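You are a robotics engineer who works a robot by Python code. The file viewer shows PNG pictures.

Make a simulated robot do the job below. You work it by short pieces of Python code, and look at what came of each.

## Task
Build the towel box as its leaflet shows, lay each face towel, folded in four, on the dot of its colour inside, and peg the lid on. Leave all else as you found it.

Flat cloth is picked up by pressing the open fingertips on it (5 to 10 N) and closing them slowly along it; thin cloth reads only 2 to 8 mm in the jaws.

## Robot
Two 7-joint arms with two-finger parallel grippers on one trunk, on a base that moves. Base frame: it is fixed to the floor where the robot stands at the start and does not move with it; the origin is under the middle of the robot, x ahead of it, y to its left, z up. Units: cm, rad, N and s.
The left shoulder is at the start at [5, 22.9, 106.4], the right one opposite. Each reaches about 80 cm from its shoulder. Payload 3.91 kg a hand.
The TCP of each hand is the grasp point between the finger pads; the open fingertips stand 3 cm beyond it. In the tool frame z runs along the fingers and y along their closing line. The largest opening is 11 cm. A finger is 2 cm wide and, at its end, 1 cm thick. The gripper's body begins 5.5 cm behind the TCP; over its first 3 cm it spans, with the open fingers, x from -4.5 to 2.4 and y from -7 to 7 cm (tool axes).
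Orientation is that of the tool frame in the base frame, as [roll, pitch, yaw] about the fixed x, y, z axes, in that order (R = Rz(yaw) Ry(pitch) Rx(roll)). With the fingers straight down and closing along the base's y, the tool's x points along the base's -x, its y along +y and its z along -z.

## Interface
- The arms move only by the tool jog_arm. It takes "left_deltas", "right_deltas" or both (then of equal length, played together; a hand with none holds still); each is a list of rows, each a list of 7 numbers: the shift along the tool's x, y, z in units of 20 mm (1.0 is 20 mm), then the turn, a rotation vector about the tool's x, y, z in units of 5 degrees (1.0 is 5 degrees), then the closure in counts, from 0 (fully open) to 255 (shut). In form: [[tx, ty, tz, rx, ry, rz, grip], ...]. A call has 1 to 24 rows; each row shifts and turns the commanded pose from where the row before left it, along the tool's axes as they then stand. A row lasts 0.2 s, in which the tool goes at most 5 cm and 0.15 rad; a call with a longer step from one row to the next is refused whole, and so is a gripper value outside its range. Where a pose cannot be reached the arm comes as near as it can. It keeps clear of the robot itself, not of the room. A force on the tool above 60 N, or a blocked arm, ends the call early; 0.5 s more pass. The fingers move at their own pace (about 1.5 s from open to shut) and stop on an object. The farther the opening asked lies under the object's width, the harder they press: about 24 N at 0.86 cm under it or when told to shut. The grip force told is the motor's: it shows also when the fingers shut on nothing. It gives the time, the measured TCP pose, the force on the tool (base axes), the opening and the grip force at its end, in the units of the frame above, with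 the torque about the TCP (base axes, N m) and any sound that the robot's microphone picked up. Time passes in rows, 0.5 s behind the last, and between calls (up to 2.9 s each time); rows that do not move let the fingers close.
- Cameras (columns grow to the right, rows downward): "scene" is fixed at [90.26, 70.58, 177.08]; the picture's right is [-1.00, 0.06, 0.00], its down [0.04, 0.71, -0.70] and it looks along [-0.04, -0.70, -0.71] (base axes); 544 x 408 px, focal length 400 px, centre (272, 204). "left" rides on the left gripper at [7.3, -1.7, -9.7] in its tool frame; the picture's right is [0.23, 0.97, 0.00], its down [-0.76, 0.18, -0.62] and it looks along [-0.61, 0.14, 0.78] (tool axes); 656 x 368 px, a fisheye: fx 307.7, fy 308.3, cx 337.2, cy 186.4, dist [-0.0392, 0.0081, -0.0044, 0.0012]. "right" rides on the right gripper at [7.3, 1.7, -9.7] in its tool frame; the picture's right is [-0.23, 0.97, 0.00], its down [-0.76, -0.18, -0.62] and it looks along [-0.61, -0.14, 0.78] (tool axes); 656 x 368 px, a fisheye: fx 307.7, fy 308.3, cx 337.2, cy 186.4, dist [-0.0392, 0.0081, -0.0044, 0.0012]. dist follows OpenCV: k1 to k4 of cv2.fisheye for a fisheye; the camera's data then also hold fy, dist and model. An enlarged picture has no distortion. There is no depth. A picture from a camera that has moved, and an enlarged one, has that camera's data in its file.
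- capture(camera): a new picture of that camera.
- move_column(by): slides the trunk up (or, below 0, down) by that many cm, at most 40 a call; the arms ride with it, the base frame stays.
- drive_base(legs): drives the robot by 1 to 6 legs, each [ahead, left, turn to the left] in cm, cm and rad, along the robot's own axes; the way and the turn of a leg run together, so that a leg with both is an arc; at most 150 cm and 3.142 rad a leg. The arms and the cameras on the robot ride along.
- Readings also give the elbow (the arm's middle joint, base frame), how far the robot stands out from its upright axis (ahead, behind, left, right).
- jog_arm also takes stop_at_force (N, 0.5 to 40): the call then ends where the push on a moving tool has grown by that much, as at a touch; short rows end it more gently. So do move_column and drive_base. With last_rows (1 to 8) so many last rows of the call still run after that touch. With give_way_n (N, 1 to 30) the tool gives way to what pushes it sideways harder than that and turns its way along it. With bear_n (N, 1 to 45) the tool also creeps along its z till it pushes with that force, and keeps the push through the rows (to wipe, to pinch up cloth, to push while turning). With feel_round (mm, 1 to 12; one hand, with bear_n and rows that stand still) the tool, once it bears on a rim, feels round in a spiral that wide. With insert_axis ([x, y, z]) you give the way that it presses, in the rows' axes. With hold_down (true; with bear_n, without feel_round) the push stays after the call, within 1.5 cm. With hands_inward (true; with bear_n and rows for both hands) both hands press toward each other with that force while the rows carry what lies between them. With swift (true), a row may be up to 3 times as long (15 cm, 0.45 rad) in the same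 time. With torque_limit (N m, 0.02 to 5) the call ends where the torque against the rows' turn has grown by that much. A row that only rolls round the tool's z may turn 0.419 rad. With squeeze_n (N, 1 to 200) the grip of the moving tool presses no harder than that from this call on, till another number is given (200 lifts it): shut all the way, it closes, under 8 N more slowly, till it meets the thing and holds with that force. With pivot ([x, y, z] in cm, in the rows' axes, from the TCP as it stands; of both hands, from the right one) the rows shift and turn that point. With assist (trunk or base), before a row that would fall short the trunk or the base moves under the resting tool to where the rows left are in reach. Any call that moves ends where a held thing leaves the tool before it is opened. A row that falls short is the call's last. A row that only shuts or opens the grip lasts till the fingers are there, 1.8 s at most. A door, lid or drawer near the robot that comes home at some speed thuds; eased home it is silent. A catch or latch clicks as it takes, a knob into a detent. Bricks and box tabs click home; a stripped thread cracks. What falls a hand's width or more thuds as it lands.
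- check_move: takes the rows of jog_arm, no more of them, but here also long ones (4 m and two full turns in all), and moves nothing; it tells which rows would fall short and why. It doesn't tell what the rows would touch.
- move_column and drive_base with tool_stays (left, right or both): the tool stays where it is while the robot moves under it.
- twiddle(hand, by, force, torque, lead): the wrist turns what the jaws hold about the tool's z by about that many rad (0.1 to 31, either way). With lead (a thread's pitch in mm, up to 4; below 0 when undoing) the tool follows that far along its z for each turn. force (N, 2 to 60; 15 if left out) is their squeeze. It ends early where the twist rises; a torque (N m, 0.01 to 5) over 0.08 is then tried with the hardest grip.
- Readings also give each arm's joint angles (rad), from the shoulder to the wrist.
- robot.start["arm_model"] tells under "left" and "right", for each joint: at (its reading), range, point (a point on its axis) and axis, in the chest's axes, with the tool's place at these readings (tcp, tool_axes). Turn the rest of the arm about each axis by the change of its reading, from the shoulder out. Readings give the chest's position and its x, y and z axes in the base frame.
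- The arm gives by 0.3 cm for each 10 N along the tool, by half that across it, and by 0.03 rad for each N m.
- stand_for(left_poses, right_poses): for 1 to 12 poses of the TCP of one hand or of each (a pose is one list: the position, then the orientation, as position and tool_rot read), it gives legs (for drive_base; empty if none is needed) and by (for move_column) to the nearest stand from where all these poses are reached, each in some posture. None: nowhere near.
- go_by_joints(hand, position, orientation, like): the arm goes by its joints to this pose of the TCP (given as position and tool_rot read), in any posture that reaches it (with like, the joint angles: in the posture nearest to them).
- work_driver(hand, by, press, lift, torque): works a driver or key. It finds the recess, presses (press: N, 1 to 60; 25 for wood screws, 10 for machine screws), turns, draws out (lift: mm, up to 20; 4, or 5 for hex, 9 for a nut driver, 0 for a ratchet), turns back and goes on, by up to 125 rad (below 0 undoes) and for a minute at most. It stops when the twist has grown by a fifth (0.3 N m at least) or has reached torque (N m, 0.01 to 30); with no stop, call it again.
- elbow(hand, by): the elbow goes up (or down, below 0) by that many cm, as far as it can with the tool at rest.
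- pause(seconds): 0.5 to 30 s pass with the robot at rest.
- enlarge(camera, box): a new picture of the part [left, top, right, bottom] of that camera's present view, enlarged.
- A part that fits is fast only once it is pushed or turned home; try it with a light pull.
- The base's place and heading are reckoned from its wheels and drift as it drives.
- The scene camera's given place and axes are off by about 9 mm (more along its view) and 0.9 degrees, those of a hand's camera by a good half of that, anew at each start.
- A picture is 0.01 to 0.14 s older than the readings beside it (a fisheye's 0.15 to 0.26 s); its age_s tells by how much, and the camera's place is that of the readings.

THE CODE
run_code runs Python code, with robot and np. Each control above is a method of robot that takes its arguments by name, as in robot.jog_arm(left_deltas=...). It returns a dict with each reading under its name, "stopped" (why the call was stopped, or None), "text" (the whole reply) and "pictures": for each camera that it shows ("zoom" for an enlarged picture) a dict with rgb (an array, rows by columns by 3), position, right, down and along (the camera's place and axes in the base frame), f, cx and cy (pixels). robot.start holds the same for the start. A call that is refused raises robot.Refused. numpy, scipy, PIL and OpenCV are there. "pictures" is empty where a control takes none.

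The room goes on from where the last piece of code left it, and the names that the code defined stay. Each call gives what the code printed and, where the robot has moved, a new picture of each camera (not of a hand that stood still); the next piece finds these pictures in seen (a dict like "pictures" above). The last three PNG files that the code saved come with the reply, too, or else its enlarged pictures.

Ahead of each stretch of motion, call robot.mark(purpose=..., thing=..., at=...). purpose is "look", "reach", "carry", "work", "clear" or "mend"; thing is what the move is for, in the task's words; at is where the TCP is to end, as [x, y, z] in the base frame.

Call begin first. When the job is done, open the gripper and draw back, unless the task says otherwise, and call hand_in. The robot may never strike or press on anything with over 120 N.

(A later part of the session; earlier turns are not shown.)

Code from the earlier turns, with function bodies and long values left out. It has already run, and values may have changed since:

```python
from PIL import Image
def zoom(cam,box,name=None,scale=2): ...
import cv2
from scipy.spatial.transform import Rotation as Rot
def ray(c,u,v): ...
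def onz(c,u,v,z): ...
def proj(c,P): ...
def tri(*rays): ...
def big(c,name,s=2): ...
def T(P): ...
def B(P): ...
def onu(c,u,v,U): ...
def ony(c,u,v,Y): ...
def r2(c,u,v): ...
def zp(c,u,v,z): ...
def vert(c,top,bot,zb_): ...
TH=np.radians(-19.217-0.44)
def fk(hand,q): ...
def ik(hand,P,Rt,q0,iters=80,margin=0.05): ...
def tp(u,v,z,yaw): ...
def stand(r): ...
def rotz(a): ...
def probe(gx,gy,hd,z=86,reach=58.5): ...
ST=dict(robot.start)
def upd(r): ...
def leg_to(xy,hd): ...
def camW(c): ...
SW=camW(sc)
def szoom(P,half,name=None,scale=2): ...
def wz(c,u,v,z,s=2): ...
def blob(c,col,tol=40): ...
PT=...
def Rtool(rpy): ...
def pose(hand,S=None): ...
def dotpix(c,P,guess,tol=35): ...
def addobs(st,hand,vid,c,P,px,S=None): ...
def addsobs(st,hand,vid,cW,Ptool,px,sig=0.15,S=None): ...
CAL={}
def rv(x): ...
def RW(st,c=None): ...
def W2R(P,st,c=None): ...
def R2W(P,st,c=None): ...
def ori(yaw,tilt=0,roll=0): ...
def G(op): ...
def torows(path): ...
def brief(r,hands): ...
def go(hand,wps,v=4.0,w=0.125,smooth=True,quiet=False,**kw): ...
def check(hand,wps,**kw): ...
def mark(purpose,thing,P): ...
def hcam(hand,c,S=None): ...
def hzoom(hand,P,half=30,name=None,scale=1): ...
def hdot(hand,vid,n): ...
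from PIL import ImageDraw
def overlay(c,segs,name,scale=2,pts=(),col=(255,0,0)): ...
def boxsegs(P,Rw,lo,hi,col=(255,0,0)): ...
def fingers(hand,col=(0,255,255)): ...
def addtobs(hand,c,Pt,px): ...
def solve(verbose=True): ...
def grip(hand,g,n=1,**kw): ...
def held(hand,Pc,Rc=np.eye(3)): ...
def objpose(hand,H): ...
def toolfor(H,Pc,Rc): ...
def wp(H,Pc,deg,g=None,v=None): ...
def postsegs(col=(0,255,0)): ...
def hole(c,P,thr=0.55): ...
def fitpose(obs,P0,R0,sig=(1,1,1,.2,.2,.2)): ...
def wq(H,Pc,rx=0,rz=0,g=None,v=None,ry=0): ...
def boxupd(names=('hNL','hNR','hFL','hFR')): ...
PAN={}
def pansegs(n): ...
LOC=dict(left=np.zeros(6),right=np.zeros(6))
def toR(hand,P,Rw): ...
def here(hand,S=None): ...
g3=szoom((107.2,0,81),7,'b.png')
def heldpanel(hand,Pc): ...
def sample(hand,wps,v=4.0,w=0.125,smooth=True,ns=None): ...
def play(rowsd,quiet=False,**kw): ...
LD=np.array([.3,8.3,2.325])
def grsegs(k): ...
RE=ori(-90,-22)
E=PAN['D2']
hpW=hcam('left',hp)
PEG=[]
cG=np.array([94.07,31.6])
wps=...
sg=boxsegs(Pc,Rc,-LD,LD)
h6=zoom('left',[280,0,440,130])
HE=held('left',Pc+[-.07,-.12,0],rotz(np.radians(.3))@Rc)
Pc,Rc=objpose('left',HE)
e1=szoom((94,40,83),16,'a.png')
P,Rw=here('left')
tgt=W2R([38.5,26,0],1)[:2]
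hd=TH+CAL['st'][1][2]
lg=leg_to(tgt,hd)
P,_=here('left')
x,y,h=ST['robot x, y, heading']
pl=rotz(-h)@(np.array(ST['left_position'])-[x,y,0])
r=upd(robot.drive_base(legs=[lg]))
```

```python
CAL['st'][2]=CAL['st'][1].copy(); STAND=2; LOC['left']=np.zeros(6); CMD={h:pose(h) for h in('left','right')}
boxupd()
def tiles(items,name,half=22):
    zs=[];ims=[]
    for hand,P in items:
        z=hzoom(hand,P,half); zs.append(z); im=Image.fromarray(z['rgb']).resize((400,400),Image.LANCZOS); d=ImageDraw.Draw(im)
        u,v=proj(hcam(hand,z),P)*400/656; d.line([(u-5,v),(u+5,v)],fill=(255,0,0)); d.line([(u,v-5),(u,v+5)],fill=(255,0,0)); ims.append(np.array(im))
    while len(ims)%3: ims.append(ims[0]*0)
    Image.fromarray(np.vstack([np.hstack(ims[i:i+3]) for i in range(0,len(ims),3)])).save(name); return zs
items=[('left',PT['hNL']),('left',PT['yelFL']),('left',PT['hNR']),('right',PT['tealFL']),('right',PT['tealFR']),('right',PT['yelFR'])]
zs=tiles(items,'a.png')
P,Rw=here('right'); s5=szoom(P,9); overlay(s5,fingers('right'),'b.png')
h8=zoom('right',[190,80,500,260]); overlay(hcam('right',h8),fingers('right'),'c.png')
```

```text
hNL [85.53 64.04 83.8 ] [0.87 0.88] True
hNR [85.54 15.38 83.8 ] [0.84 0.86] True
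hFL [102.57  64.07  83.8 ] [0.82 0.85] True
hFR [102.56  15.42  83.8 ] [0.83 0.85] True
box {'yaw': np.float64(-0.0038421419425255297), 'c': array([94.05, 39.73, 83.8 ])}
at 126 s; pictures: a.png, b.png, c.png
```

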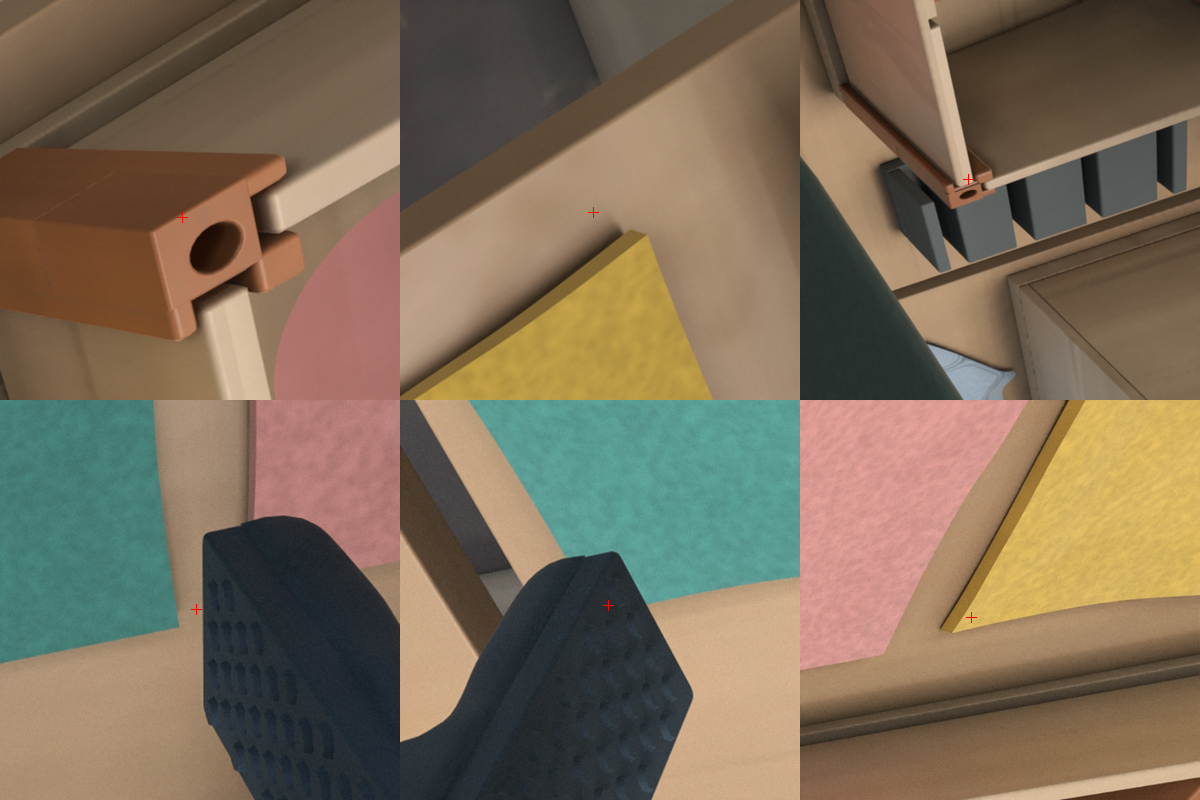

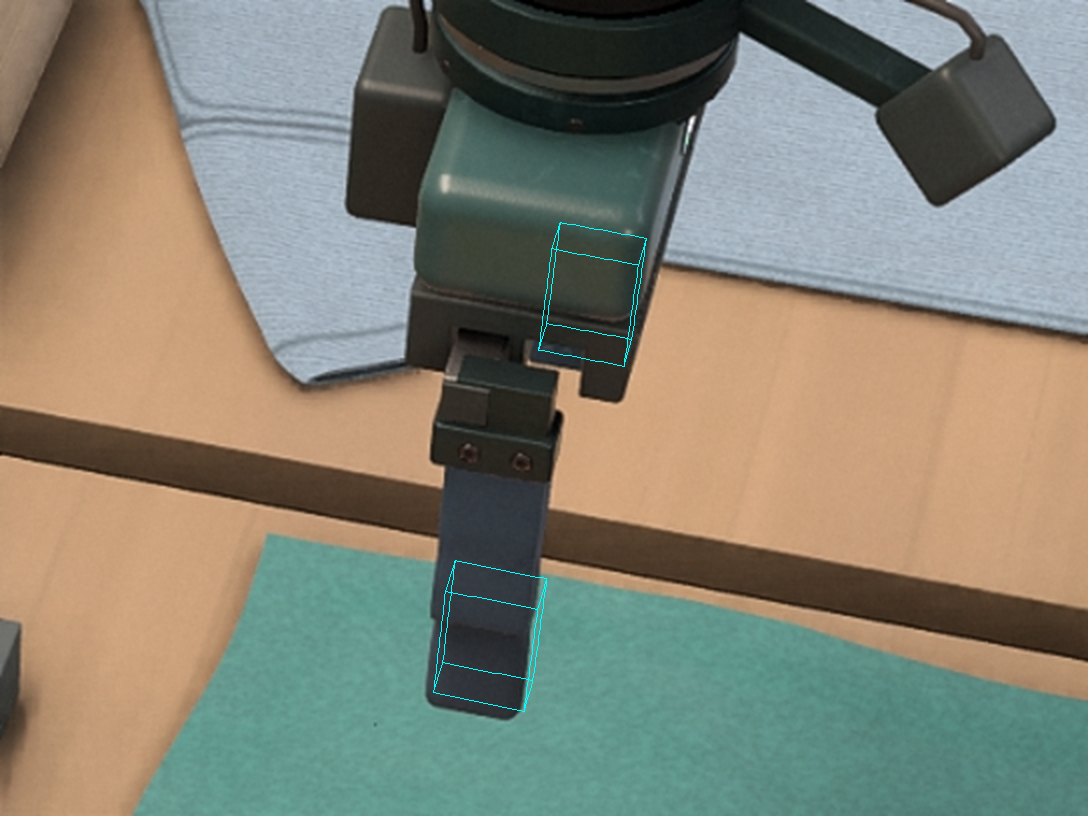

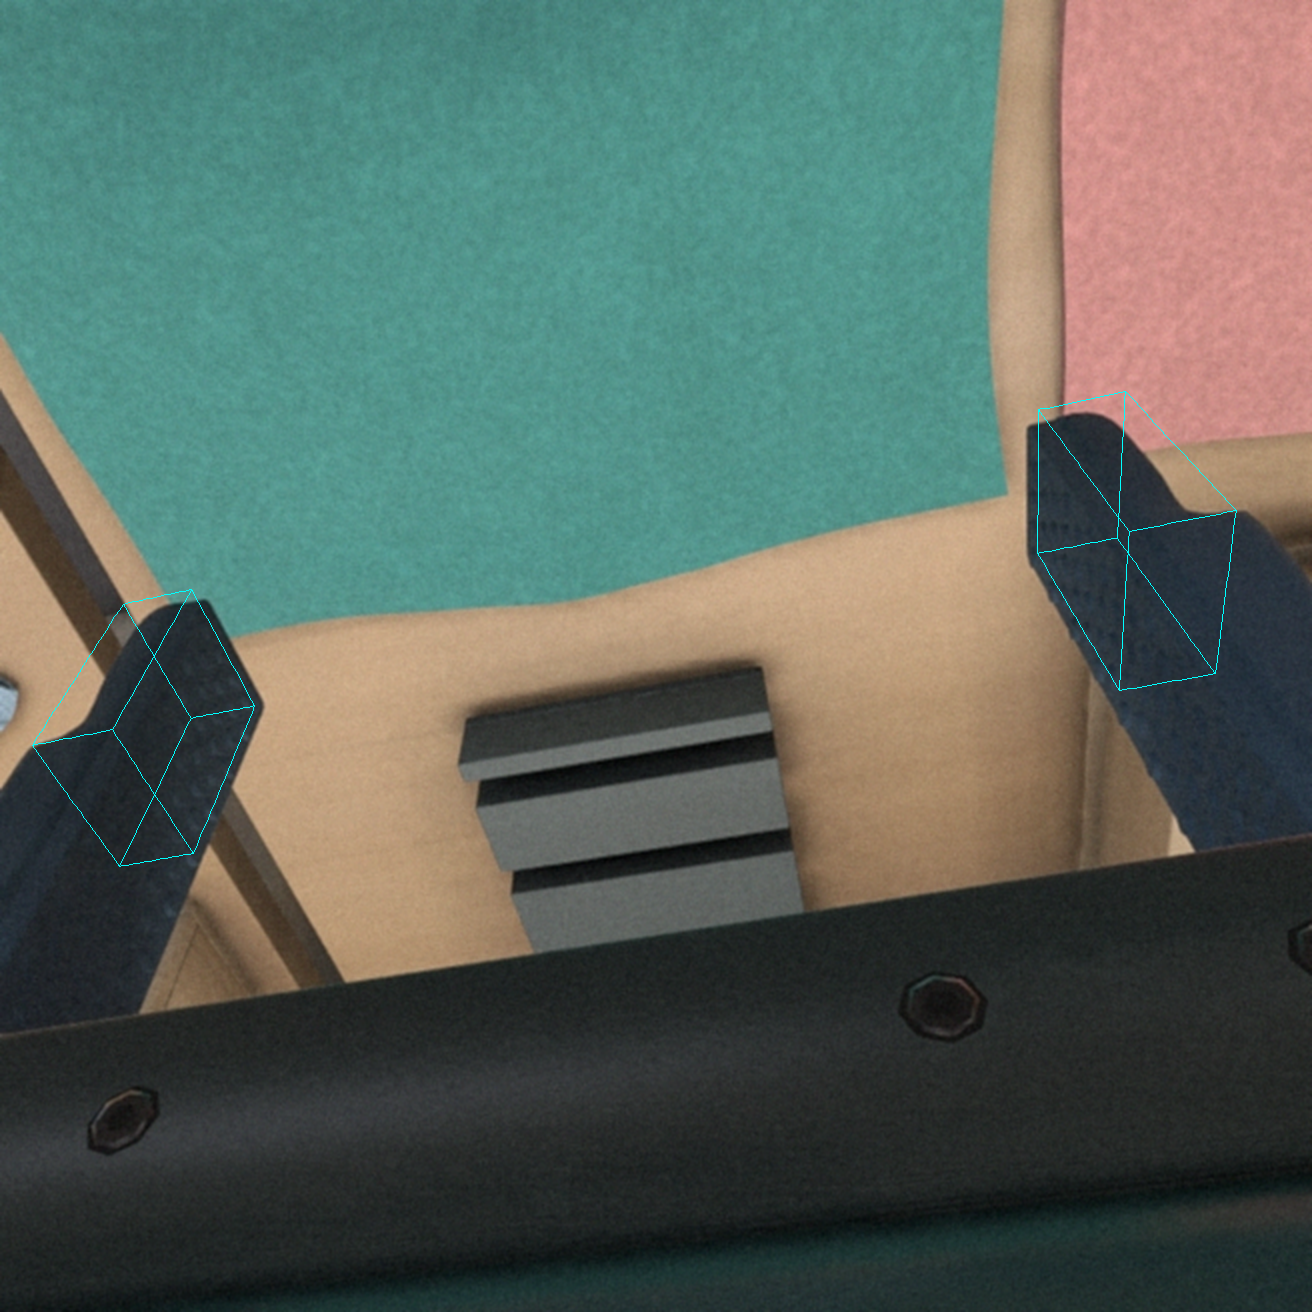

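```python
k=656/400
addobs(2,'left',11,zs[0],PT['hNL'],(217*k,247.5*k)); addobs(2,'left',11,zs[1],PT['yelFL'],(249*k,235*k)); addobs(2,'left',11,zs[2],PT['hNR'],(168*k,194*k))
addobs(2,'right',12,zs[3],PT['tealFL'],(179*k,227*k)); addobs(2,'right',12,zs[5],PT['yelFR'],(153*k,232*k)); addobs(2,'right',12,zs[5],PT['pinkFL'],(86*k,254*k))
addtobs('right',h8,(.9,5.5,3),(1028/2,426/2)); addtobs('right',h8,(-.9,5.5,3),(1029/2,560/2)); addtobs('right',h8,(.9,-5.5,3),(208/2,600/2)); addtobs('right',h8,(-.9,-5.5,3),(263/2,706/2))
addsobs(2,'right',12,s5,(0,6.4,3),(470/2,712/2),0.12)
solve()
def topview(u0,u1,v0,v1,z,name=None,ppc=20,grid=True):
    """rectified scene picture: +u up, +v left"""
    cs=np.array([proj(SW,(u,v,z)) for u in(u0,u1) for v in(v0,v1)]); l,t=np.maximum(cs.min(0)-1,0); r_,b=np.minimum(cs.max(0)+1,[544,408])
    c=camW(zoom('scene',[int(l),int(t),int(r_),int(b)]))
    W_,H_=int((v1-v0)*ppc),int((u1-u0)*ppc)
    src=np.float32([proj(c,p)-.5 for p in[(u1,v1,z),(u1,v0,z),(u0,v0,z),(u0,v1,z)]]); dst=np.float32([[0,0],[W_,0],[W_,H_],[0,H_]])-.5
    im=cv2.warpPerspective(c['rgb'],cv2.getPerspectiveTransform(src,dst),(W_,H_),flags=cv2.INTER_CUBIC)
    if name:
        I=Image.fromarray(im); d=ImageDraw.Draw(I)
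        for u in range(int(np.ceil(u0/5))*5,int(u1)+1,5):
            d.text((2,(u1-u)*ppc),str(u),fill=(0,0,255))
            for v in range(int(np.ceil(v0/5))*5,int(v1)+1,5):
                x,y=(v1-v)*ppc,(u1-u)*ppc; d.line([(x-3,y),(x+3,y)],fill=(0,0,255)); d.line([(x,y-3),(x,y+3)],fill=(0,0,255))
        for v in range(int(np.ceil(v0/5))*5,int(v1)+1,5): d.text(((v1-v)*ppc,2),str(v),fill=(0,0,255))
        I.save(name)
    return im
def outline(u0,u1,v0,v1,z,seed,tol=45,ppc=20):
    im=topview(u0,u1,v0,v1,z,None,ppc); x,y=int((v1-seed[1])*ppc),int((u1-seed[0])*ppc)
    imb=cv2.GaussianBlur(im,(0,0),1.5); col=imb[y-8:y+8,x-8:x+8].reshape(-1,3).mean(0)
    lab,st,ce=blob(dict(rgb=imb),col,tol); m=lab==lab[y,x]
    yy,xx=np.nonzero(m); return np.c_[u1-(yy+.5)/ppc,v1-(xx+.5)/ppc]
def extents(pts):
    u,v=pts.T; 
    for vv in np.linspace(v.min()+1.5,v.max()-1.5,5):
        s=abs(v-vv)<.2; print('  v %.1f: u %.2f..%.2f mid %.2f'%(vv,u[s].min(),u[s].max(),(u[s].min()+u[s].max())/2))
    for uu in np.linspace(u.min()+1.5,u.max()-1.5,5):
        s=abs(u-uu)<.2; print('  u %.1f: v %.2f..%.2f mid %.2f'%(uu,v[s].min(),v[s].max(),(v[s].min()+v[s].max())/2))
    print('  area',len(pts)/400,'centre',pts.mean(0))
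topview(52,86,-16,42,77.95,'a.png',18)
pk=outline(53,85,10,41,77.95,(68,26),35); extents(pk)
te=outline(53,85,-16,15,77.95,(68,0),60); extents(te)
print(R2W(ST['chest position'],2))
```

```text
scale -0.0004 tilt deg [0.09 0.13] tz 0.59 stand {1: (array([0.28, 1.48]), 0.85), 2: (array([0.24, 0.56]), 0.06)}
left cam [0.22 0.09 0.09] [0.49 0.11 0.35] hand [0.05 0.08 0.05] [-0.14 -0.17 -0.23]
right cam [ 0.23  0.07 -0.27] [0.11 0.16 0.12] hand [-0.05 -0.08 -0.06] [-0.01  0.08 -0.14]
res [0.8 1.5 1.4 0.8 2.8 0.4 1.  2.4 1.2 0.7 1.5 0.6 1.9 3.7 0.3 0.6 0.6 0.2 0.7 0.5 1.  1.5 1.5 0.5 0.9 0.1 0.3 0.5 0.1 0.2 0.2 1.1 1.3 0.5 0.8 0.2 0.5
 1.2 0.9 0.6 0.8 1.2 1.5 0.8 0.2 2.6 1.3 0.4 1.  1.3 0.9 0.4]
view 9 [ 0.02 -0.07  0.04] [-0.03 -0.01  0.  ]
view 10 [ 0.    0.02 -0.01] [ 0.01 -0.   -0.02]
view 11 [ 0.01  0.06 -0.  ] [0.07 0.02 0.13]
view 12 [-0.01 -0.06 -0.04] [-0.02  0.04 -0.08]
  v 14.4: u 55.48..80.78 mid 68.12
  v 20.3: u 56.27..81.22 mid 68.75
  v 26.1: u 56.42..82.03 mid 69.22
  v 31.9: u 56.83..81.62 mid 69.22
  v 37.8: u 56.42..81.58 mid 69.00
  u 57.0: v 14.07..39.17 mid 26.62
  u 62.9: v 13.77..38.77 mid 26.27
  u 68.8: v 12.98..38.52 mid 25.75
  u 74.6: v 13.02..37.83 mid 25.43
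  u 80.5: v 13.18..38.08 mid 25.62
  area 629.615 centre [68.91 25.89]
  v -11.9: u 55.98..80.92 mid 68.45
  v -6.2: u 56.67..81.22 mid 68.95
  v -0.5: u 56.62..81.83 mid 69.22
  v 5.2: u 56.88..81.38 mid 69.12
  v 10.9: u 56.33..81.17 mid 68.75
  u 57.5: v -12.57..12.32 mid -0.12
  u 63.2: v -12.68..12.12 mid -0.28
  u 68.9: v -13.32..12.03 mid -0.65
  u 74.6: v -7.77..11.53 mid 1.88
  u 80.3: v -12.82..11.93 mid -0.45
  area 605.2125 centre [68.81 -0.29]
[ 38.19  26.14 105.74]
at 126 s; pictures: a.png
```

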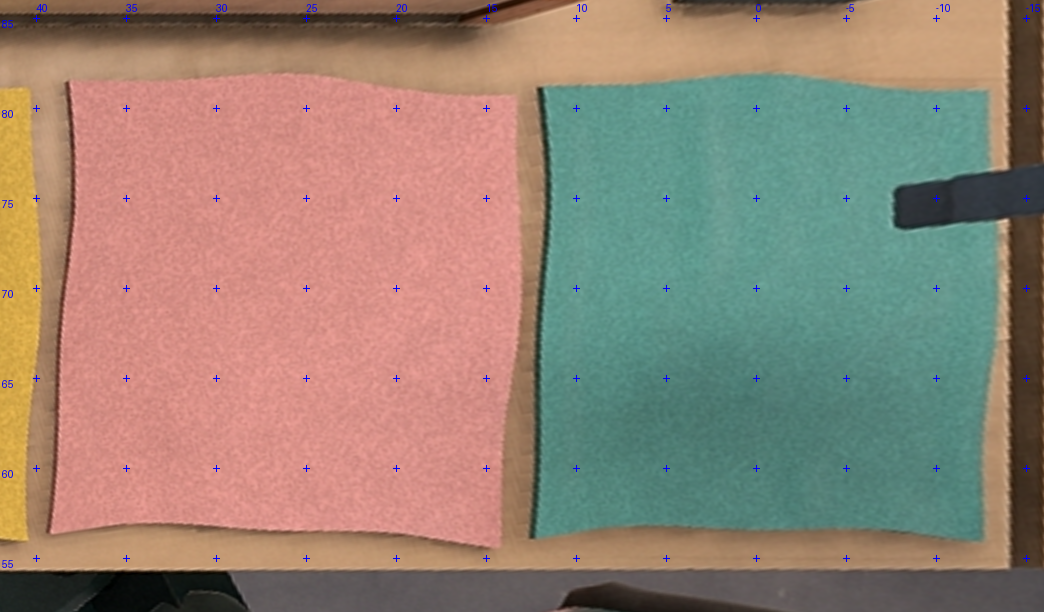

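```python
def counts(hand,wps,v,w):
    p,Rt=CMD[hand]; ns=[]
    for wp_ in wps:
        p1,R1=toR(hand,wp_[0],wp_[1]); vv=wp_[3] if len(wp_)>3 else v
        ns.append(max(1,int(np.ceil(max(np.linalg.norm(p1-p)/vv,np.linalg.norm(Rot.from_matrix(Rt.T@R1).as_rotvec())/w)-1e-6)))); p,Rt=p1,R1
    return ns
def paths2(wl,wr,v=4.0,w=0.125,smooth=True):
    ns=[max(a,b) for a,b in zip(counts('left',wl,v,w),counts('right',wr,v,w))]
    return dict(left=sample('left',wl,smooth=smooth,ns=ns),right=sample('right',wr,smooth=smooth,ns=ns))
def go2(wl,wr,v=4.0,w=0.125,smooth=True,quiet=False,**kw):
    return play({h:torows(p) for h,p in paths2(wl,wr,v,w,smooth).items()},quiet=quiet,**kw)
def check2(wl,wr,v=4.0,w=0.125):
    ps=paths2(wl,wr,v,w); n=len(ps['left']); idx=np.unique(np.linspace(0,n-1,min(n,25)).round().astype(int))
    r=robot.check_move(**{h+'_deltas':torows([p[i] for i in idx]) for h,p in ps.items()}); print(n-1,'rows;',r['text'])
def tip(P,Rw): return np.array(P,float)-3*Rw[:,2]
def pair(c,ang,z,half=9.5,lean=8,g=None,v=None,roll=0):
    """both hands with their fingertips on a line through c; ang turns the line"""
    d=rotz(np.radians(ang))@[0,1,0]; out=[]
    for s,yaw in((1,-90),(-1,90)):
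        Rw=rv(d*np.radians(roll))@ori(yaw+ang,-lean); P=tip(np.r_[c[0],c[1],z]+s*half*d,Rw)
        out.append((P,Rw,g) if v is None else (P,Rw,g,v))
    return out
def both(lst): return [a for a,b in lst],[b for a,b in lst]
cP=(68.8,25.75); ang=-2
a=pair(cP,ang,79.6,g=G(3.6)); print(a[0][0],a[1][0],here('left')[0],here('right')[0])
wl=[((70,52,91),ori(-30,-10),G(3.6)),(a[0][0]+[0,1.5,3],a[0][1],None),a[0]+(1.5,)]
wr=[((70.5,8,91),ori(130,-4),G(6)),(a[1][0]+[0,-1.5,3],a[1][1],G(3.6)),a[1]+(1.5,)]
check2(wl,wr,4.5,.14)
mark('reach','pink face towel',a[0][0]-[0,0,1.6])
r=go2(wl,wr,4.5,.14)
```

```text
[69.15 35.66 82.57] [68.45 15.84 82.57] [66.72 72.96 92.11] [72.43  2.46 96.62]
23 rows; every row is in reach
left W [69.18 35.65 82.53] x [-0.04 -0.99  0.14] z [-0.01 -0.14 -0.99] F [-0.04  0.41  0.3 ] M [-0.05 -0.02  0.01] open 3.51 gf 0.1 
   q [ 1.58  0.7  -1.76  2.29 -1.68  1.29 -0.02] elbow [ 67.76  67.87 105.72] chest z 106.47
right W [68.48 15.86 82.49] x [0.03 0.99 0.14] z [ 0.    0.14 -0.99] F [-0.03 -0.22  0.3 ] M [ 0.03 -0.01  0.  ] open 3.57 gf 0.0 
   q [ 1.63  0.76 -1.81  2.35 -1.69  1.26  0.07] elbow [ 67.56 -16.3  106.75] chest z 106.47
t 130.4 stopped: None ["left joints allow a turn about the tool's z of: [2.967, -2.967]", "right joints allow a turn about the tool's z of: [2.967, -2.967]"]
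at 130 s; pictures: scene, right, left
```

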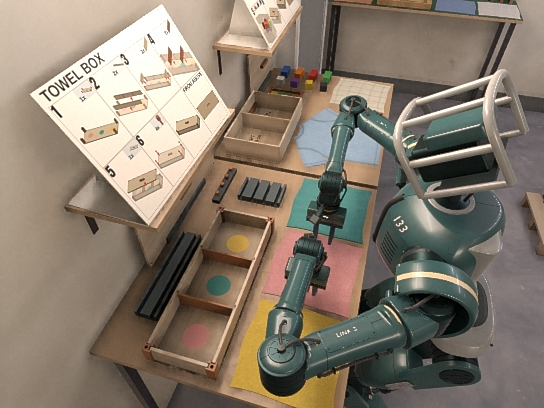

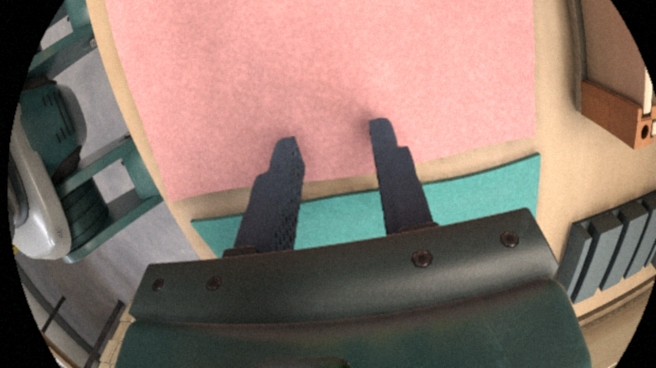

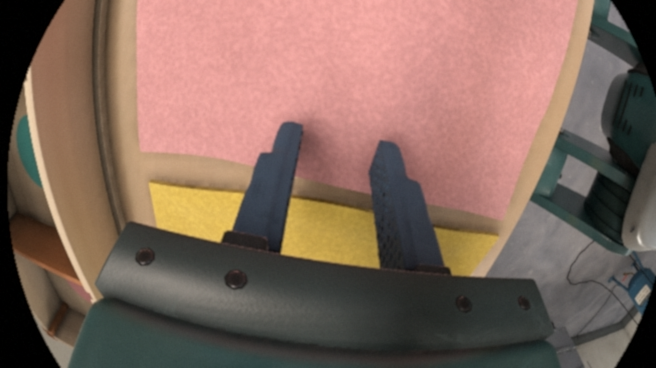

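```python
cl,cr=hcam('left',seen['left']),hcam('right',seen['right'])
pl=[wz(cl,*p,77.95,1) for p in[(140.5,152),(503,220)]]; pr=[wz(cr,*p,77.95,1) for p in[(168,201),(535,137.5)]]
print(pl,np.mean(pl,0),pr,np.mean(pr,0))
def pinch(hands,op,F=7,nt=5,nc=9):
    rows=[[0,0,0,0,0,0,round(G(op))]]*nt+[[0,0,0,0,0,0,round(G(op*(1-(k+1)/nc)))] for k in range(nc)]+[[0,0,0,0,0,0,255]]
    return play({h:[list(x) for x in rows] for h in hands},bear_n=F)
mark('reach','pink face towel',a[0][0]-[0,0,1.6])
a=pair(cP,ang,78.2)
r=go2([a[0]],[a[1]],v=.8,stop_at_force=5)
r=pinch(['left','right'],3.6,nt=3)
```

```text
[array([81.19, 37.92, 77.95]), array([56.41, 38.94, 77.95])] [68.8  38.43 77.95] [array([55.64, 14.86, 77.95]), array([80.35, 13.64, 77.95])] [68.   14.25 77.95]
left W [69.21 35.69 81.15] x [-0.04 -0.99  0.14] z [-0.   -0.14 -0.99] F [0.12 0.26 0.5 ] M [-0.03  0.01  0.01] open 3.51 gf 0.0 
   q [ 1.55  0.7  -1.78  2.28 -1.72  1.28 -0.02] elbow [ 67.76  67.88 104.93] chest z 106.47
right W [68.5  15.85 81.15] x [0.03 0.99 0.14] z [ 0.    0.14 -0.99] F [-0.22  0.03  0.4 ] M [-0.01 -0.03  0.01] open 3.57 gf 0.0 
   q [ 1.59  0.75 -1.83  2.34 -1.74  1.24  0.07] elbow [ 67.63 -16.16 106.04] chest z 106.47
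t 131.7 stopped: None ["left joints allow a turn about the tool's z of: [2.967, -2.967]", "right joints allow a turn about the tool's z of: [2.967, -2.967]"]
left W [69.13 35.54 80.73] x [-0.04 -0.99  0.14] z [ 0.   -0.14 -0.99] F [-0.45  1.24  7.3 ] M [-0.02 -0.04 -0.01] open 0.43 gf 24.0 
   q [ 1.54  0.69 -1.78  2.28 -1.74  1.28 -0.01] elbow [ 67.86  67.59 104.63] chest z 106.5
right W [68.41 15.91 80.89] x [0.03 0.99 0.14] z [ 0.01  0.14 -0.99] F [-0.64 -0.32  7.1 ] M [-0.07 -0.01 -0.01] open 0.61 gf 5.4 
   q [ 1.59  0.75 -1.84  2.34 -1.75  1.24  0.08] elbow [ 67.81 -16.   105.85] chest z 106.5
t 139.4 stopped: None ["left joints allow a turn about the tool's z of: [2.967, -2.967]", "right joints allow a turn about the tool's z of: [2.967, -3.142]"]
at 139 s; pictures: scene, right, left
```

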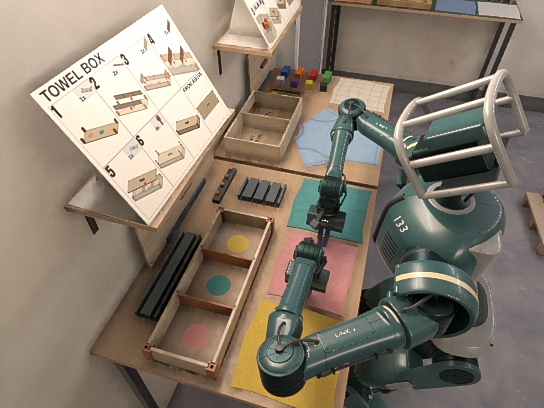

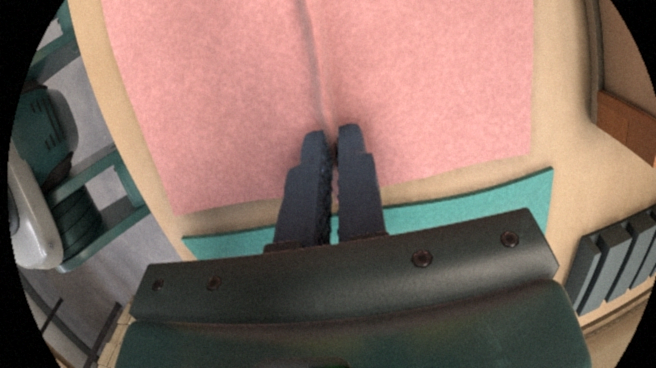

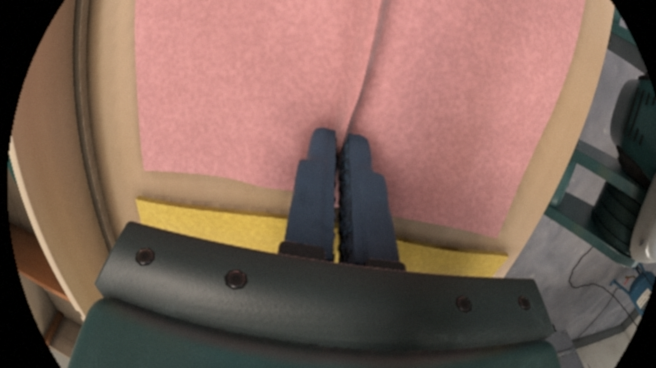

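```python
mark('work','pink face towel',(68,35.7,82))
wl,wr=both([pair(cP,ang,81,g=255,v=1.2),pair((72,25.8),-1,87.5,v=2),pair((80,25.8),0,92,v=2)])
check2(wl,wr)
r=go2(wl,wr)
szoom((78,26,86),16,'a.png');
```

```text
14 rows; every row is in reach
left W [80.18 35.8  94.69] x [ 0.   -0.99  0.15] z [-0.01 -0.15 -0.99] F [-0.18 -2.19  0.2 ] M [-0.08 -0.04 -0.03] open 0.41 gf 24.2 
   q [ 1.76  0.63 -1.56  1.86 -1.32  1.51 -0.34] elbow [ 68.55  65.94 110.82] chest z 106.38
right W [80.11 15.88 94.7 ] x [0.01 0.99 0.14] z [-0.01  0.14 -0.99] F [-0.11  2.4  -0.  ] M [ 0.06 -0.04 -0.04] open 0.43 gf 24.3 
   q [ 1.81  0.68 -1.61  1.9  -1.31  1.49 -0.34] elbow [ 68.36 -14.29 111.76] chest z 106.38
t 142.7 stopped: None ["left joints allow a turn about the tool's z of: [2.618, -3.84]", "right joints allow a turn about the tool's z of: [3.84, -2.618]"]
at 143 s; pictures: scene, right, left, a.png
```

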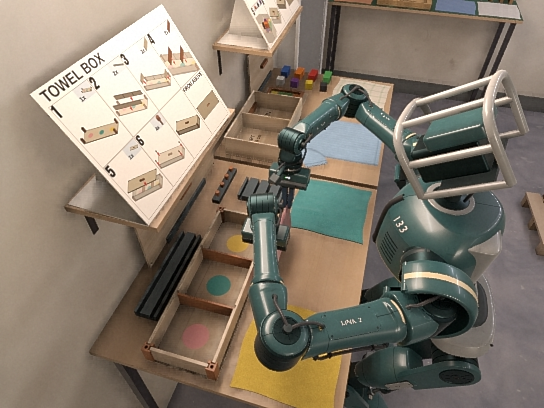

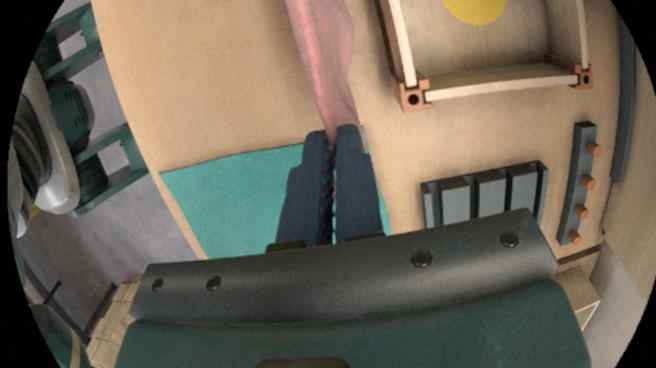

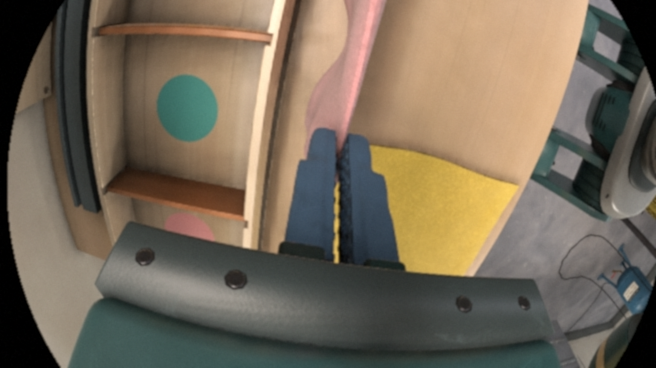

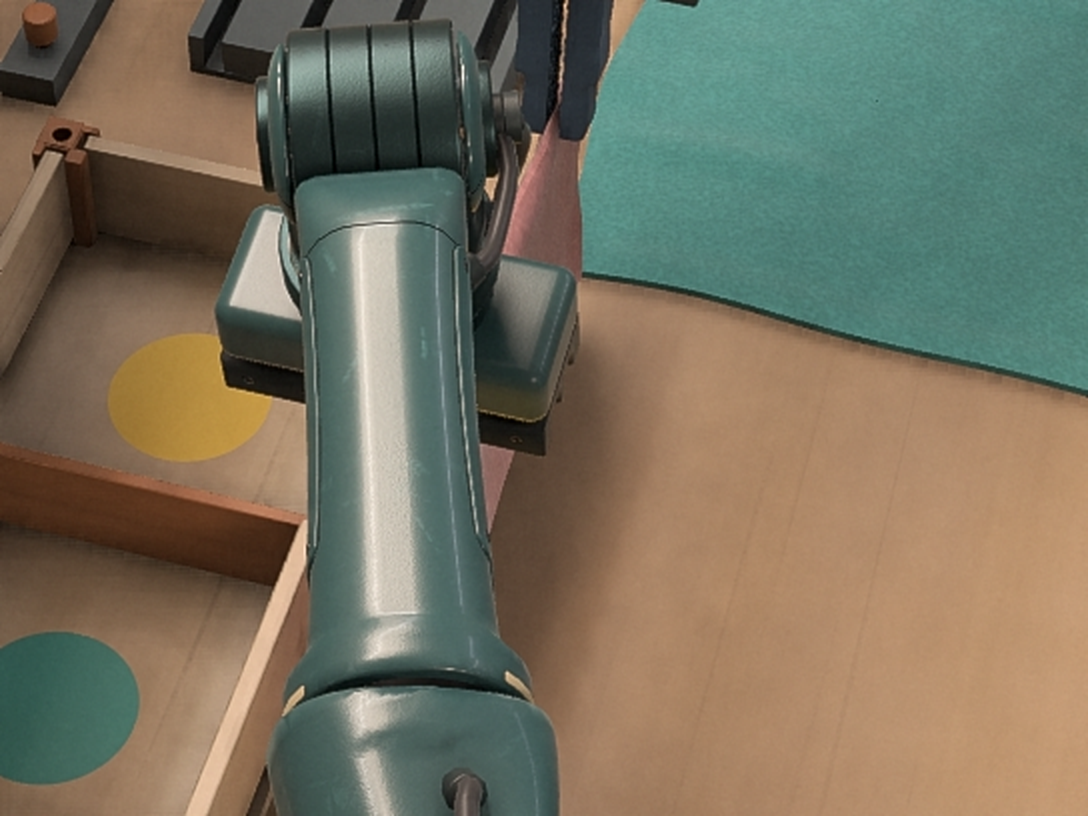

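```python
zoom('left',[230,0,450,180],'a.png',1); zoom('right',[230,0,450,180],'b.png',1);
```

```text
at 144 s; pictures: a.png, b.png
```

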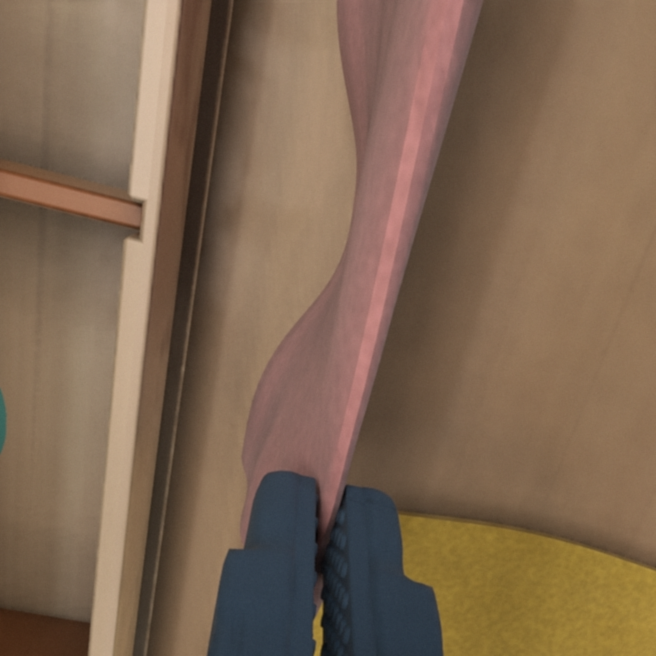

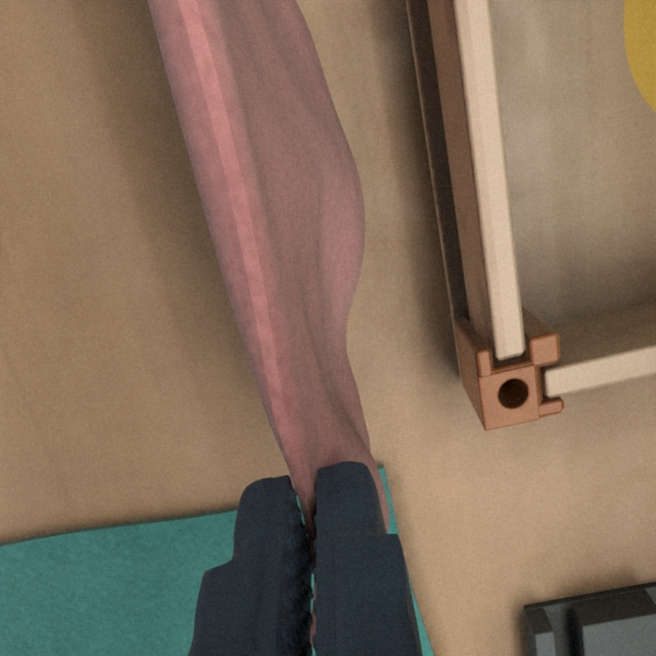

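```python
wl,wr=both([pair((78.5,25.8),0,89.7,9.35,v=2),pair((69.2,25.8),0,80.6,9.35,v=2),pair((67,25.8),0,78.7,9.35,v=1.2)])
check2(wl,wr)
r=go2(wl,wr)
topview(56,86,8,42,78.3,'a.png',22);
```

```text
14 rows; every row is in reach
left W [67.01 35.66 81.57] x [-0.   -0.99  0.14] z [-0.01 -0.14 -0.99] F [0.21 0.29 0.9 ] M [-0.07 -0.07 -0.03] open 0.41 gf 24.0 
   q [ 1.53  0.7  -1.77  2.35 -1.76  1.29  0.08] elbow [ 67.6   68.02 104.69] chest z 106.88
right W [67.09 16.01 81.54] x [-0.    0.99  0.14] z [-0.01  0.14 -0.99] F [0.06 0.13 1.4 ] M [ 0.01 -0.08 -0.03] open 0.41 gf 23.5 
   q [ 1.58  0.75 -1.82  2.38 -1.76  1.25  0.08] elbow [ 67.73 -16.14 106.04] chest z 106.88
t 147.7 stopped: None ["left joints allow a turn about the tool's z of: [3.142, -2.967]", "right joints allow a turn about the tool's z of: [2.967, -3.142]"]
at 148 s; pictures: scene, right, left, a.png
```

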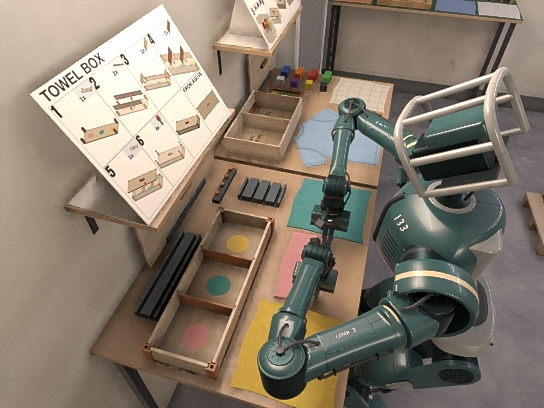

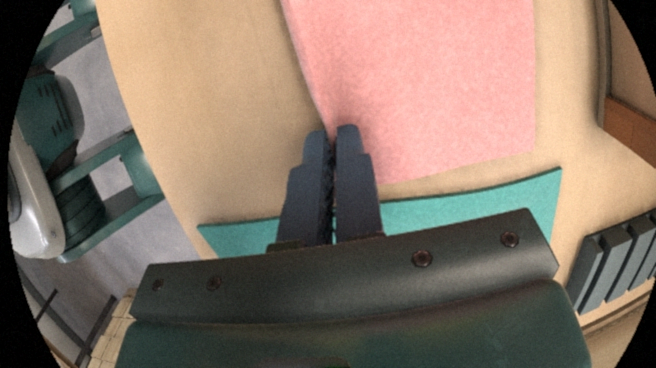

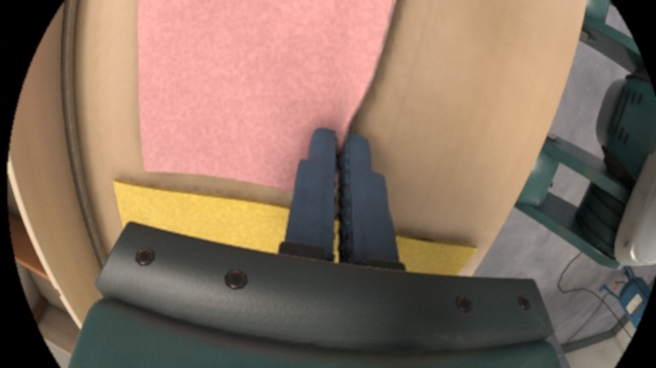

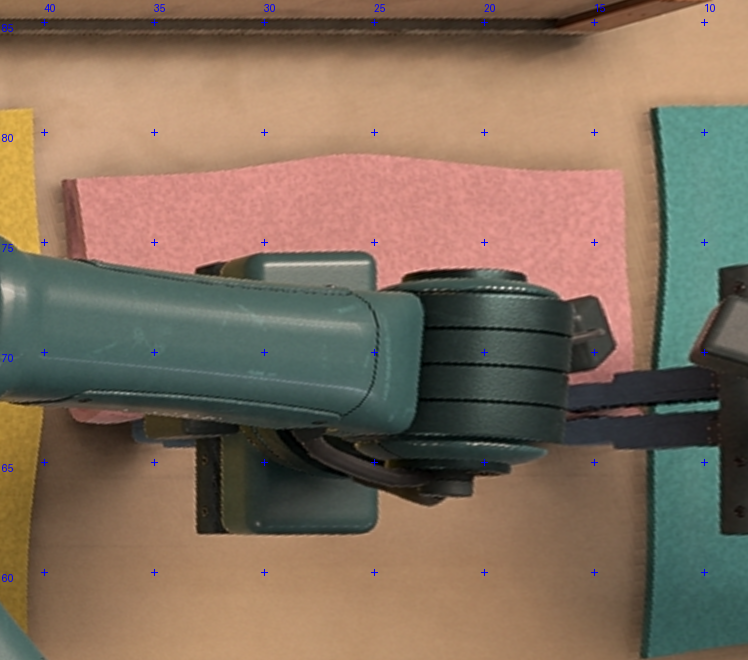

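```python
mark('clear','pink face towel',(68,37,91))
play({h:[[0,0,0,0,0,0,round(G(2.0))]] for h in('left','right')},quiet=True)
wl,wr=both([pair((66.2,25.8),0,80.3,9.35,g=G(2.2),v=1),pair((70,25.8),0,88,10.5,g=G(4),v=2.5)])
r=go2(wl,wr)
topview(56,86,8,42,78.3,'a.png',22);
```

```text
left W [70.01 36.72 90.89] x [ 0.   -0.99  0.14] z [ 0.   -0.14 -0.99] F [-0.13  0.38  0.2 ] M [-0.06 -0.02 -0.  ] open 4.06 gf 0.0 
   q [ 1.7   0.75 -1.57  2.28 -1.43  1.44 -0.04] elbow [ 66.6   69.06 109.31] chest z 106.88
right W [70.02 14.83 90.89] x [-0.    0.99  0.14] z [-0.    0.14 -0.99] F [-0.07  0.19 -0.  ] M [-0.01 -0.    0.01] open 4.06 gf 0.0 
   q [ 1.75  0.81 -1.63  2.31 -1.41  1.4  -0.07] elbow [ 66.11 -17.54 110.35] chest z 106.88
t 150.4 stopped: None ["left joints allow a turn about the tool's z of: [2.967, -3.491]", "right joints allow a turn about the tool's z of: [3.142, -2.967]"]
at 150 s; pictures: scene, right, left, a.png
```

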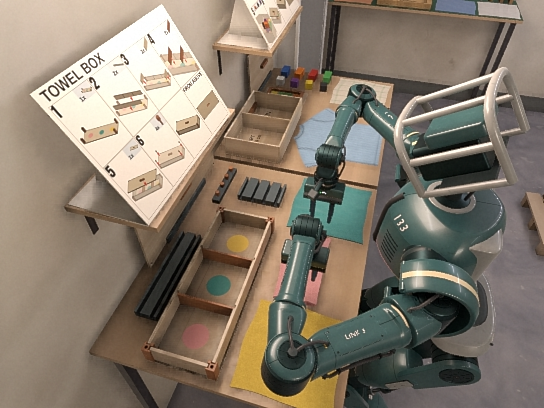

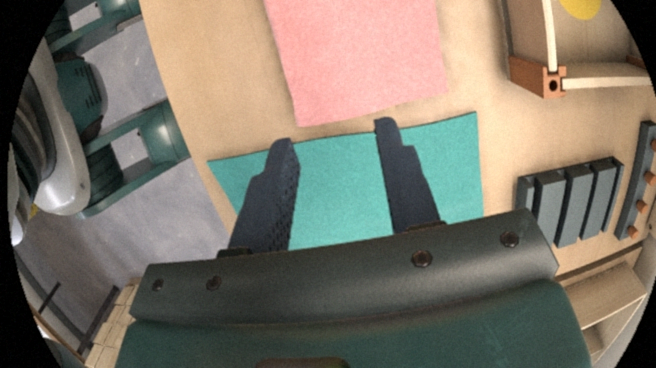

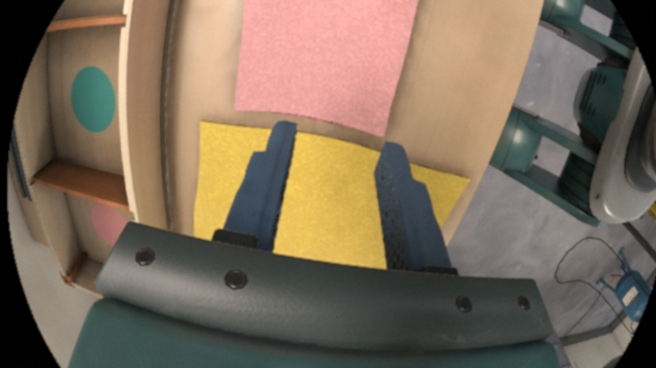

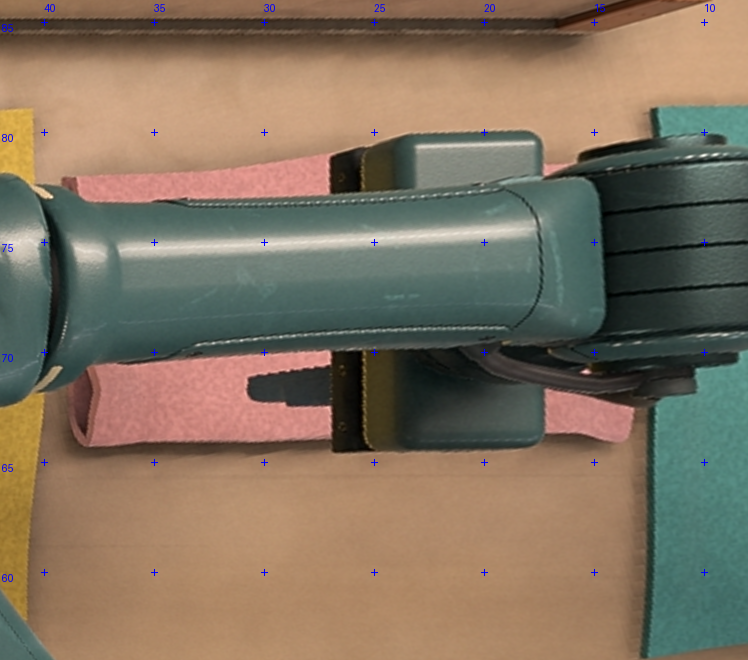

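```python
cl,cr=hcam('left',seen['left']),hcam('right',seen['right'])
pl=[wz(cl,*p,z,1) for p,z in[((236,110),78.3),((384,137),78.8)]]; pr=[wz(cr,*p,z,1) for p,z in[((297,126),78.8),((447,92),78.3)]]
print(pl,pr,np.mean(pl+pr,0))
def duo(c,yaw,z,far,g=None,v=None,half=3.6,roll=0,la=18,lb=24):
    """hand `far` stands toward yaw (camera outward), the other opposite (camera inward); roll leans both wrists toward -u"""
    d=np.array([np.cos(np.radians(yaw)),np.sin(np.radians(yaw)),0]); Rr=rv([0,-np.radians(roll),0]); out={}
    for h in('left','right'):
        s,t=(1,la) if h==far else(-1,-lb)
        Rw=Rr@ori(yaw,t); P=tip(np.r_[c[0],c[1],z]+s*half*d,Rw); out[h]=(P,Rw,g) if v is None else(P,Rw,g,v)
    return out['left'],out['right']
def reachtest(seq,u0,v0,zc=106.0):
    for i,h in enumerate(('left','right')):
        q=np.array(ST[h+'_joint angles'])
        for w_ in seq:
            P,Rw=w_[i][:2]; q,ep,er=ik(h,P-np.array([u0,v0,zc]),Rw,q,200)
            wr_=P-19*Rw[:,2]; sh=np.array([u0+5,v0+(22.9 if h=='left' else -22.9),zc])
            print(h,'wrist',wr_,'d %.1f'%np.linalg.norm(wr_-sh),'q',q,'err %.2f %.3f'%(ep,er))
seq=[duo((72.2,26),0,78.5,'right'),duo((74,27),0,92,'right'),duo((80,42),-45,97.5,'right'),duo((92,55.8),-90,97.5,'right',roll=15),duo((93,55.8),-90,92,'right',roll=20),duo((99.5,55.8),-90,91,'right',roll=20),duo((89.3,55.8),-90,79.8,'right',roll=0)]
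reachtest(seq,38.2,38)
```

```text
[array([77.69, 38.68, 78.3 ]), array([65.57, 38.34, 78.8 ])] [array([66.02, 13.96, 78.8 ]), array([78.43, 14.3 , 78.3 ])] [71.93 26.32 78.55]
left wrist [59.65 26.   98.6 ] d 39.3 q [ 1.48 -0.21 -1.76  1.88 -2.07  1.65  2.11] err 0.00 0.000
left wrist [ 61.45  27.   112.1 ] d 39.0 q [ 1.69 -0.14 -1.44  1.89 -1.81  1.82  1.98] err 0.00 0.000
left wrist [ 71.13  50.87 117.6 ] d 31.9 q [ 1.63  0.69 -1.2   2.18 -1.58  1.56  0.71] err 0.00 0.000
left wrist [ 86.8   68.35 116.91] d 45.6 q [ 1.51  0.9  -1.13  1.59 -1.43  1.5  -0.92] err 0.00 0.000
left wrist [ 86.13  68.35 110.89] d 43.8 q [ 1.38  0.96 -1.16  1.67 -1.53  1.31 -0.96] err 0.01 0.000
left wrist [ 92.63  68.35 109.89] d 50.1 q [ 1.41  0.78 -1.18  1.35 -1.55  1.32 -1.12] err 0.00 0.000
left wrist [89.3  68.35 99.9 ] d 47.1 q [ 1.22  0.88 -1.24  1.51 -1.45  1.38 -1.  ] err 0.00 0.000
right wrist [82.6  26.   99.42] d 41.4 q [ 1.61  0.58 -1.83  1.78 -1.29  1.45  1.14] err 0.00 0.000
right wrist [ 84.4   27.   112.92] d 43.4 q [ 1.83  0.55 -1.69  1.69 -1.06  1.69  1.15] err 0.00 0.000
right wrist [ 87.35  34.65 118.42] d 49.9 q [ 1.93  0.26 -1.69  1.37 -0.93  1.52  1.87] err 0.00 0.000
right wrist [ 86.58  45.4  117.71] d 54.2 q [ 2.01 -0.08 -1.86  1.09 -1.12  1.11  2.65] err 0.00 0.000
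right wrist [ 85.84  45.4  111.66] d 52.6 q [ 1.96 -0.08 -1.96  1.2  -1.25  0.93  2.74] err 0.00 0.000
right wrist [ 92.34  45.4  110.66] d 57.9 q [ 1.82 -0.19 -1.92  0.78 -1.19  1.01  2.45] err 0.00 0.000
right wrist [ 89.3   45.4  100.72] d 55.4 q [ 1.66 -0.12 -1.94  1.   -1.11  1.04  2.57] err 0.00 0.000
at 150 s; pictures: none, as the robot has not moved
```

```python
def shift(du,dv,dyaw=0):
    global STAND
    x,y,h=ST['robot x, y, heading']; d=RW(STAND)@np.array([du,dv,0.])
    lg=leg_to(np.array([x,y])+d[:2],h+np.radians(dyaw))
    r=upd(robot.drive_base(legs=[lg])); new=max(CAL['st'])+1; CAL['st'][new]=CAL['st'][STAND].copy(); STAND=new
    for hh in('left','right'): CMD[hh]=pose(hh); LOC[hh]=np.zeros(6)
    brief(r,('left','right')); print('chest',R2W(ST['chest position'],STAND),ST['robot x, y, heading'])
    return r
mark('reach','pink face towel',here('left')[0]+[0,13,0])
r=shift(0.3,13)
items=[('left',PT['hNL']),('left',PT['yelFR']),('left',PT['yelFL']),('right',PT['hNR']),('right',PT['tealFL']),('right',PT['hFR'])]
zs=tiles(items,'a.png')
topview(56,86,8,42,78.3,'b.png',22);
```

```text
left W [70.35 49.76 90.88] x [ 0.   -0.99  0.14] z [ 0.   -0.14 -0.99] F [-0.2   0.57  0.2 ] M [-0.07 -0.05  0.01] open 4.06 gf 0.0 
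   q [ 1.7   0.75 -1.57  2.28 -1.43  1.44 -0.04] elbow [ 66.97  82.03 109.28] chest z 106.89
right W [70.33 27.86 90.85] x [0.   0.99 0.14] z [-0.    0.14 -0.99] F [-0.01  0.32 -0.  ] M [-0.02 -0.01 -0.  ] open 4.06 gf 0.0 
   q [ 1.75  0.81 -1.63  2.31 -1.41  1.4  -0.07] elbow [ 66.38  -4.6  110.32] chest z 106.89
t 152.0 stopped: None []
chest [ 38.56  39.25 106.19] [49.93, 24.05, -0.333]
Traceback (most recent call last):
  File "code67", line 13, in <module>
    zs=tiles(items,'a.png')
  File "code58", line 7, in tiles
    z=hzoom(hand,P,half); zs.append(z); im=Image.fromarray(z['rgb']).resize((400,400),Image.LANCZOS); d=ImageDraw.Draw(im)
  File "code23", line 11, in hzoom
    return zoom(hand,[int(l),int(t),int(r_),int(b)],name,scale)
  File "code2", line 3, in zoom
    r=robot.enlarge(camera=cam,box=box); z=r['pictures']['zoom']
Refused: -9 is not a number from 0 to 368
at 152 s; pictures: scene, right, left, 348_zoom.png
```

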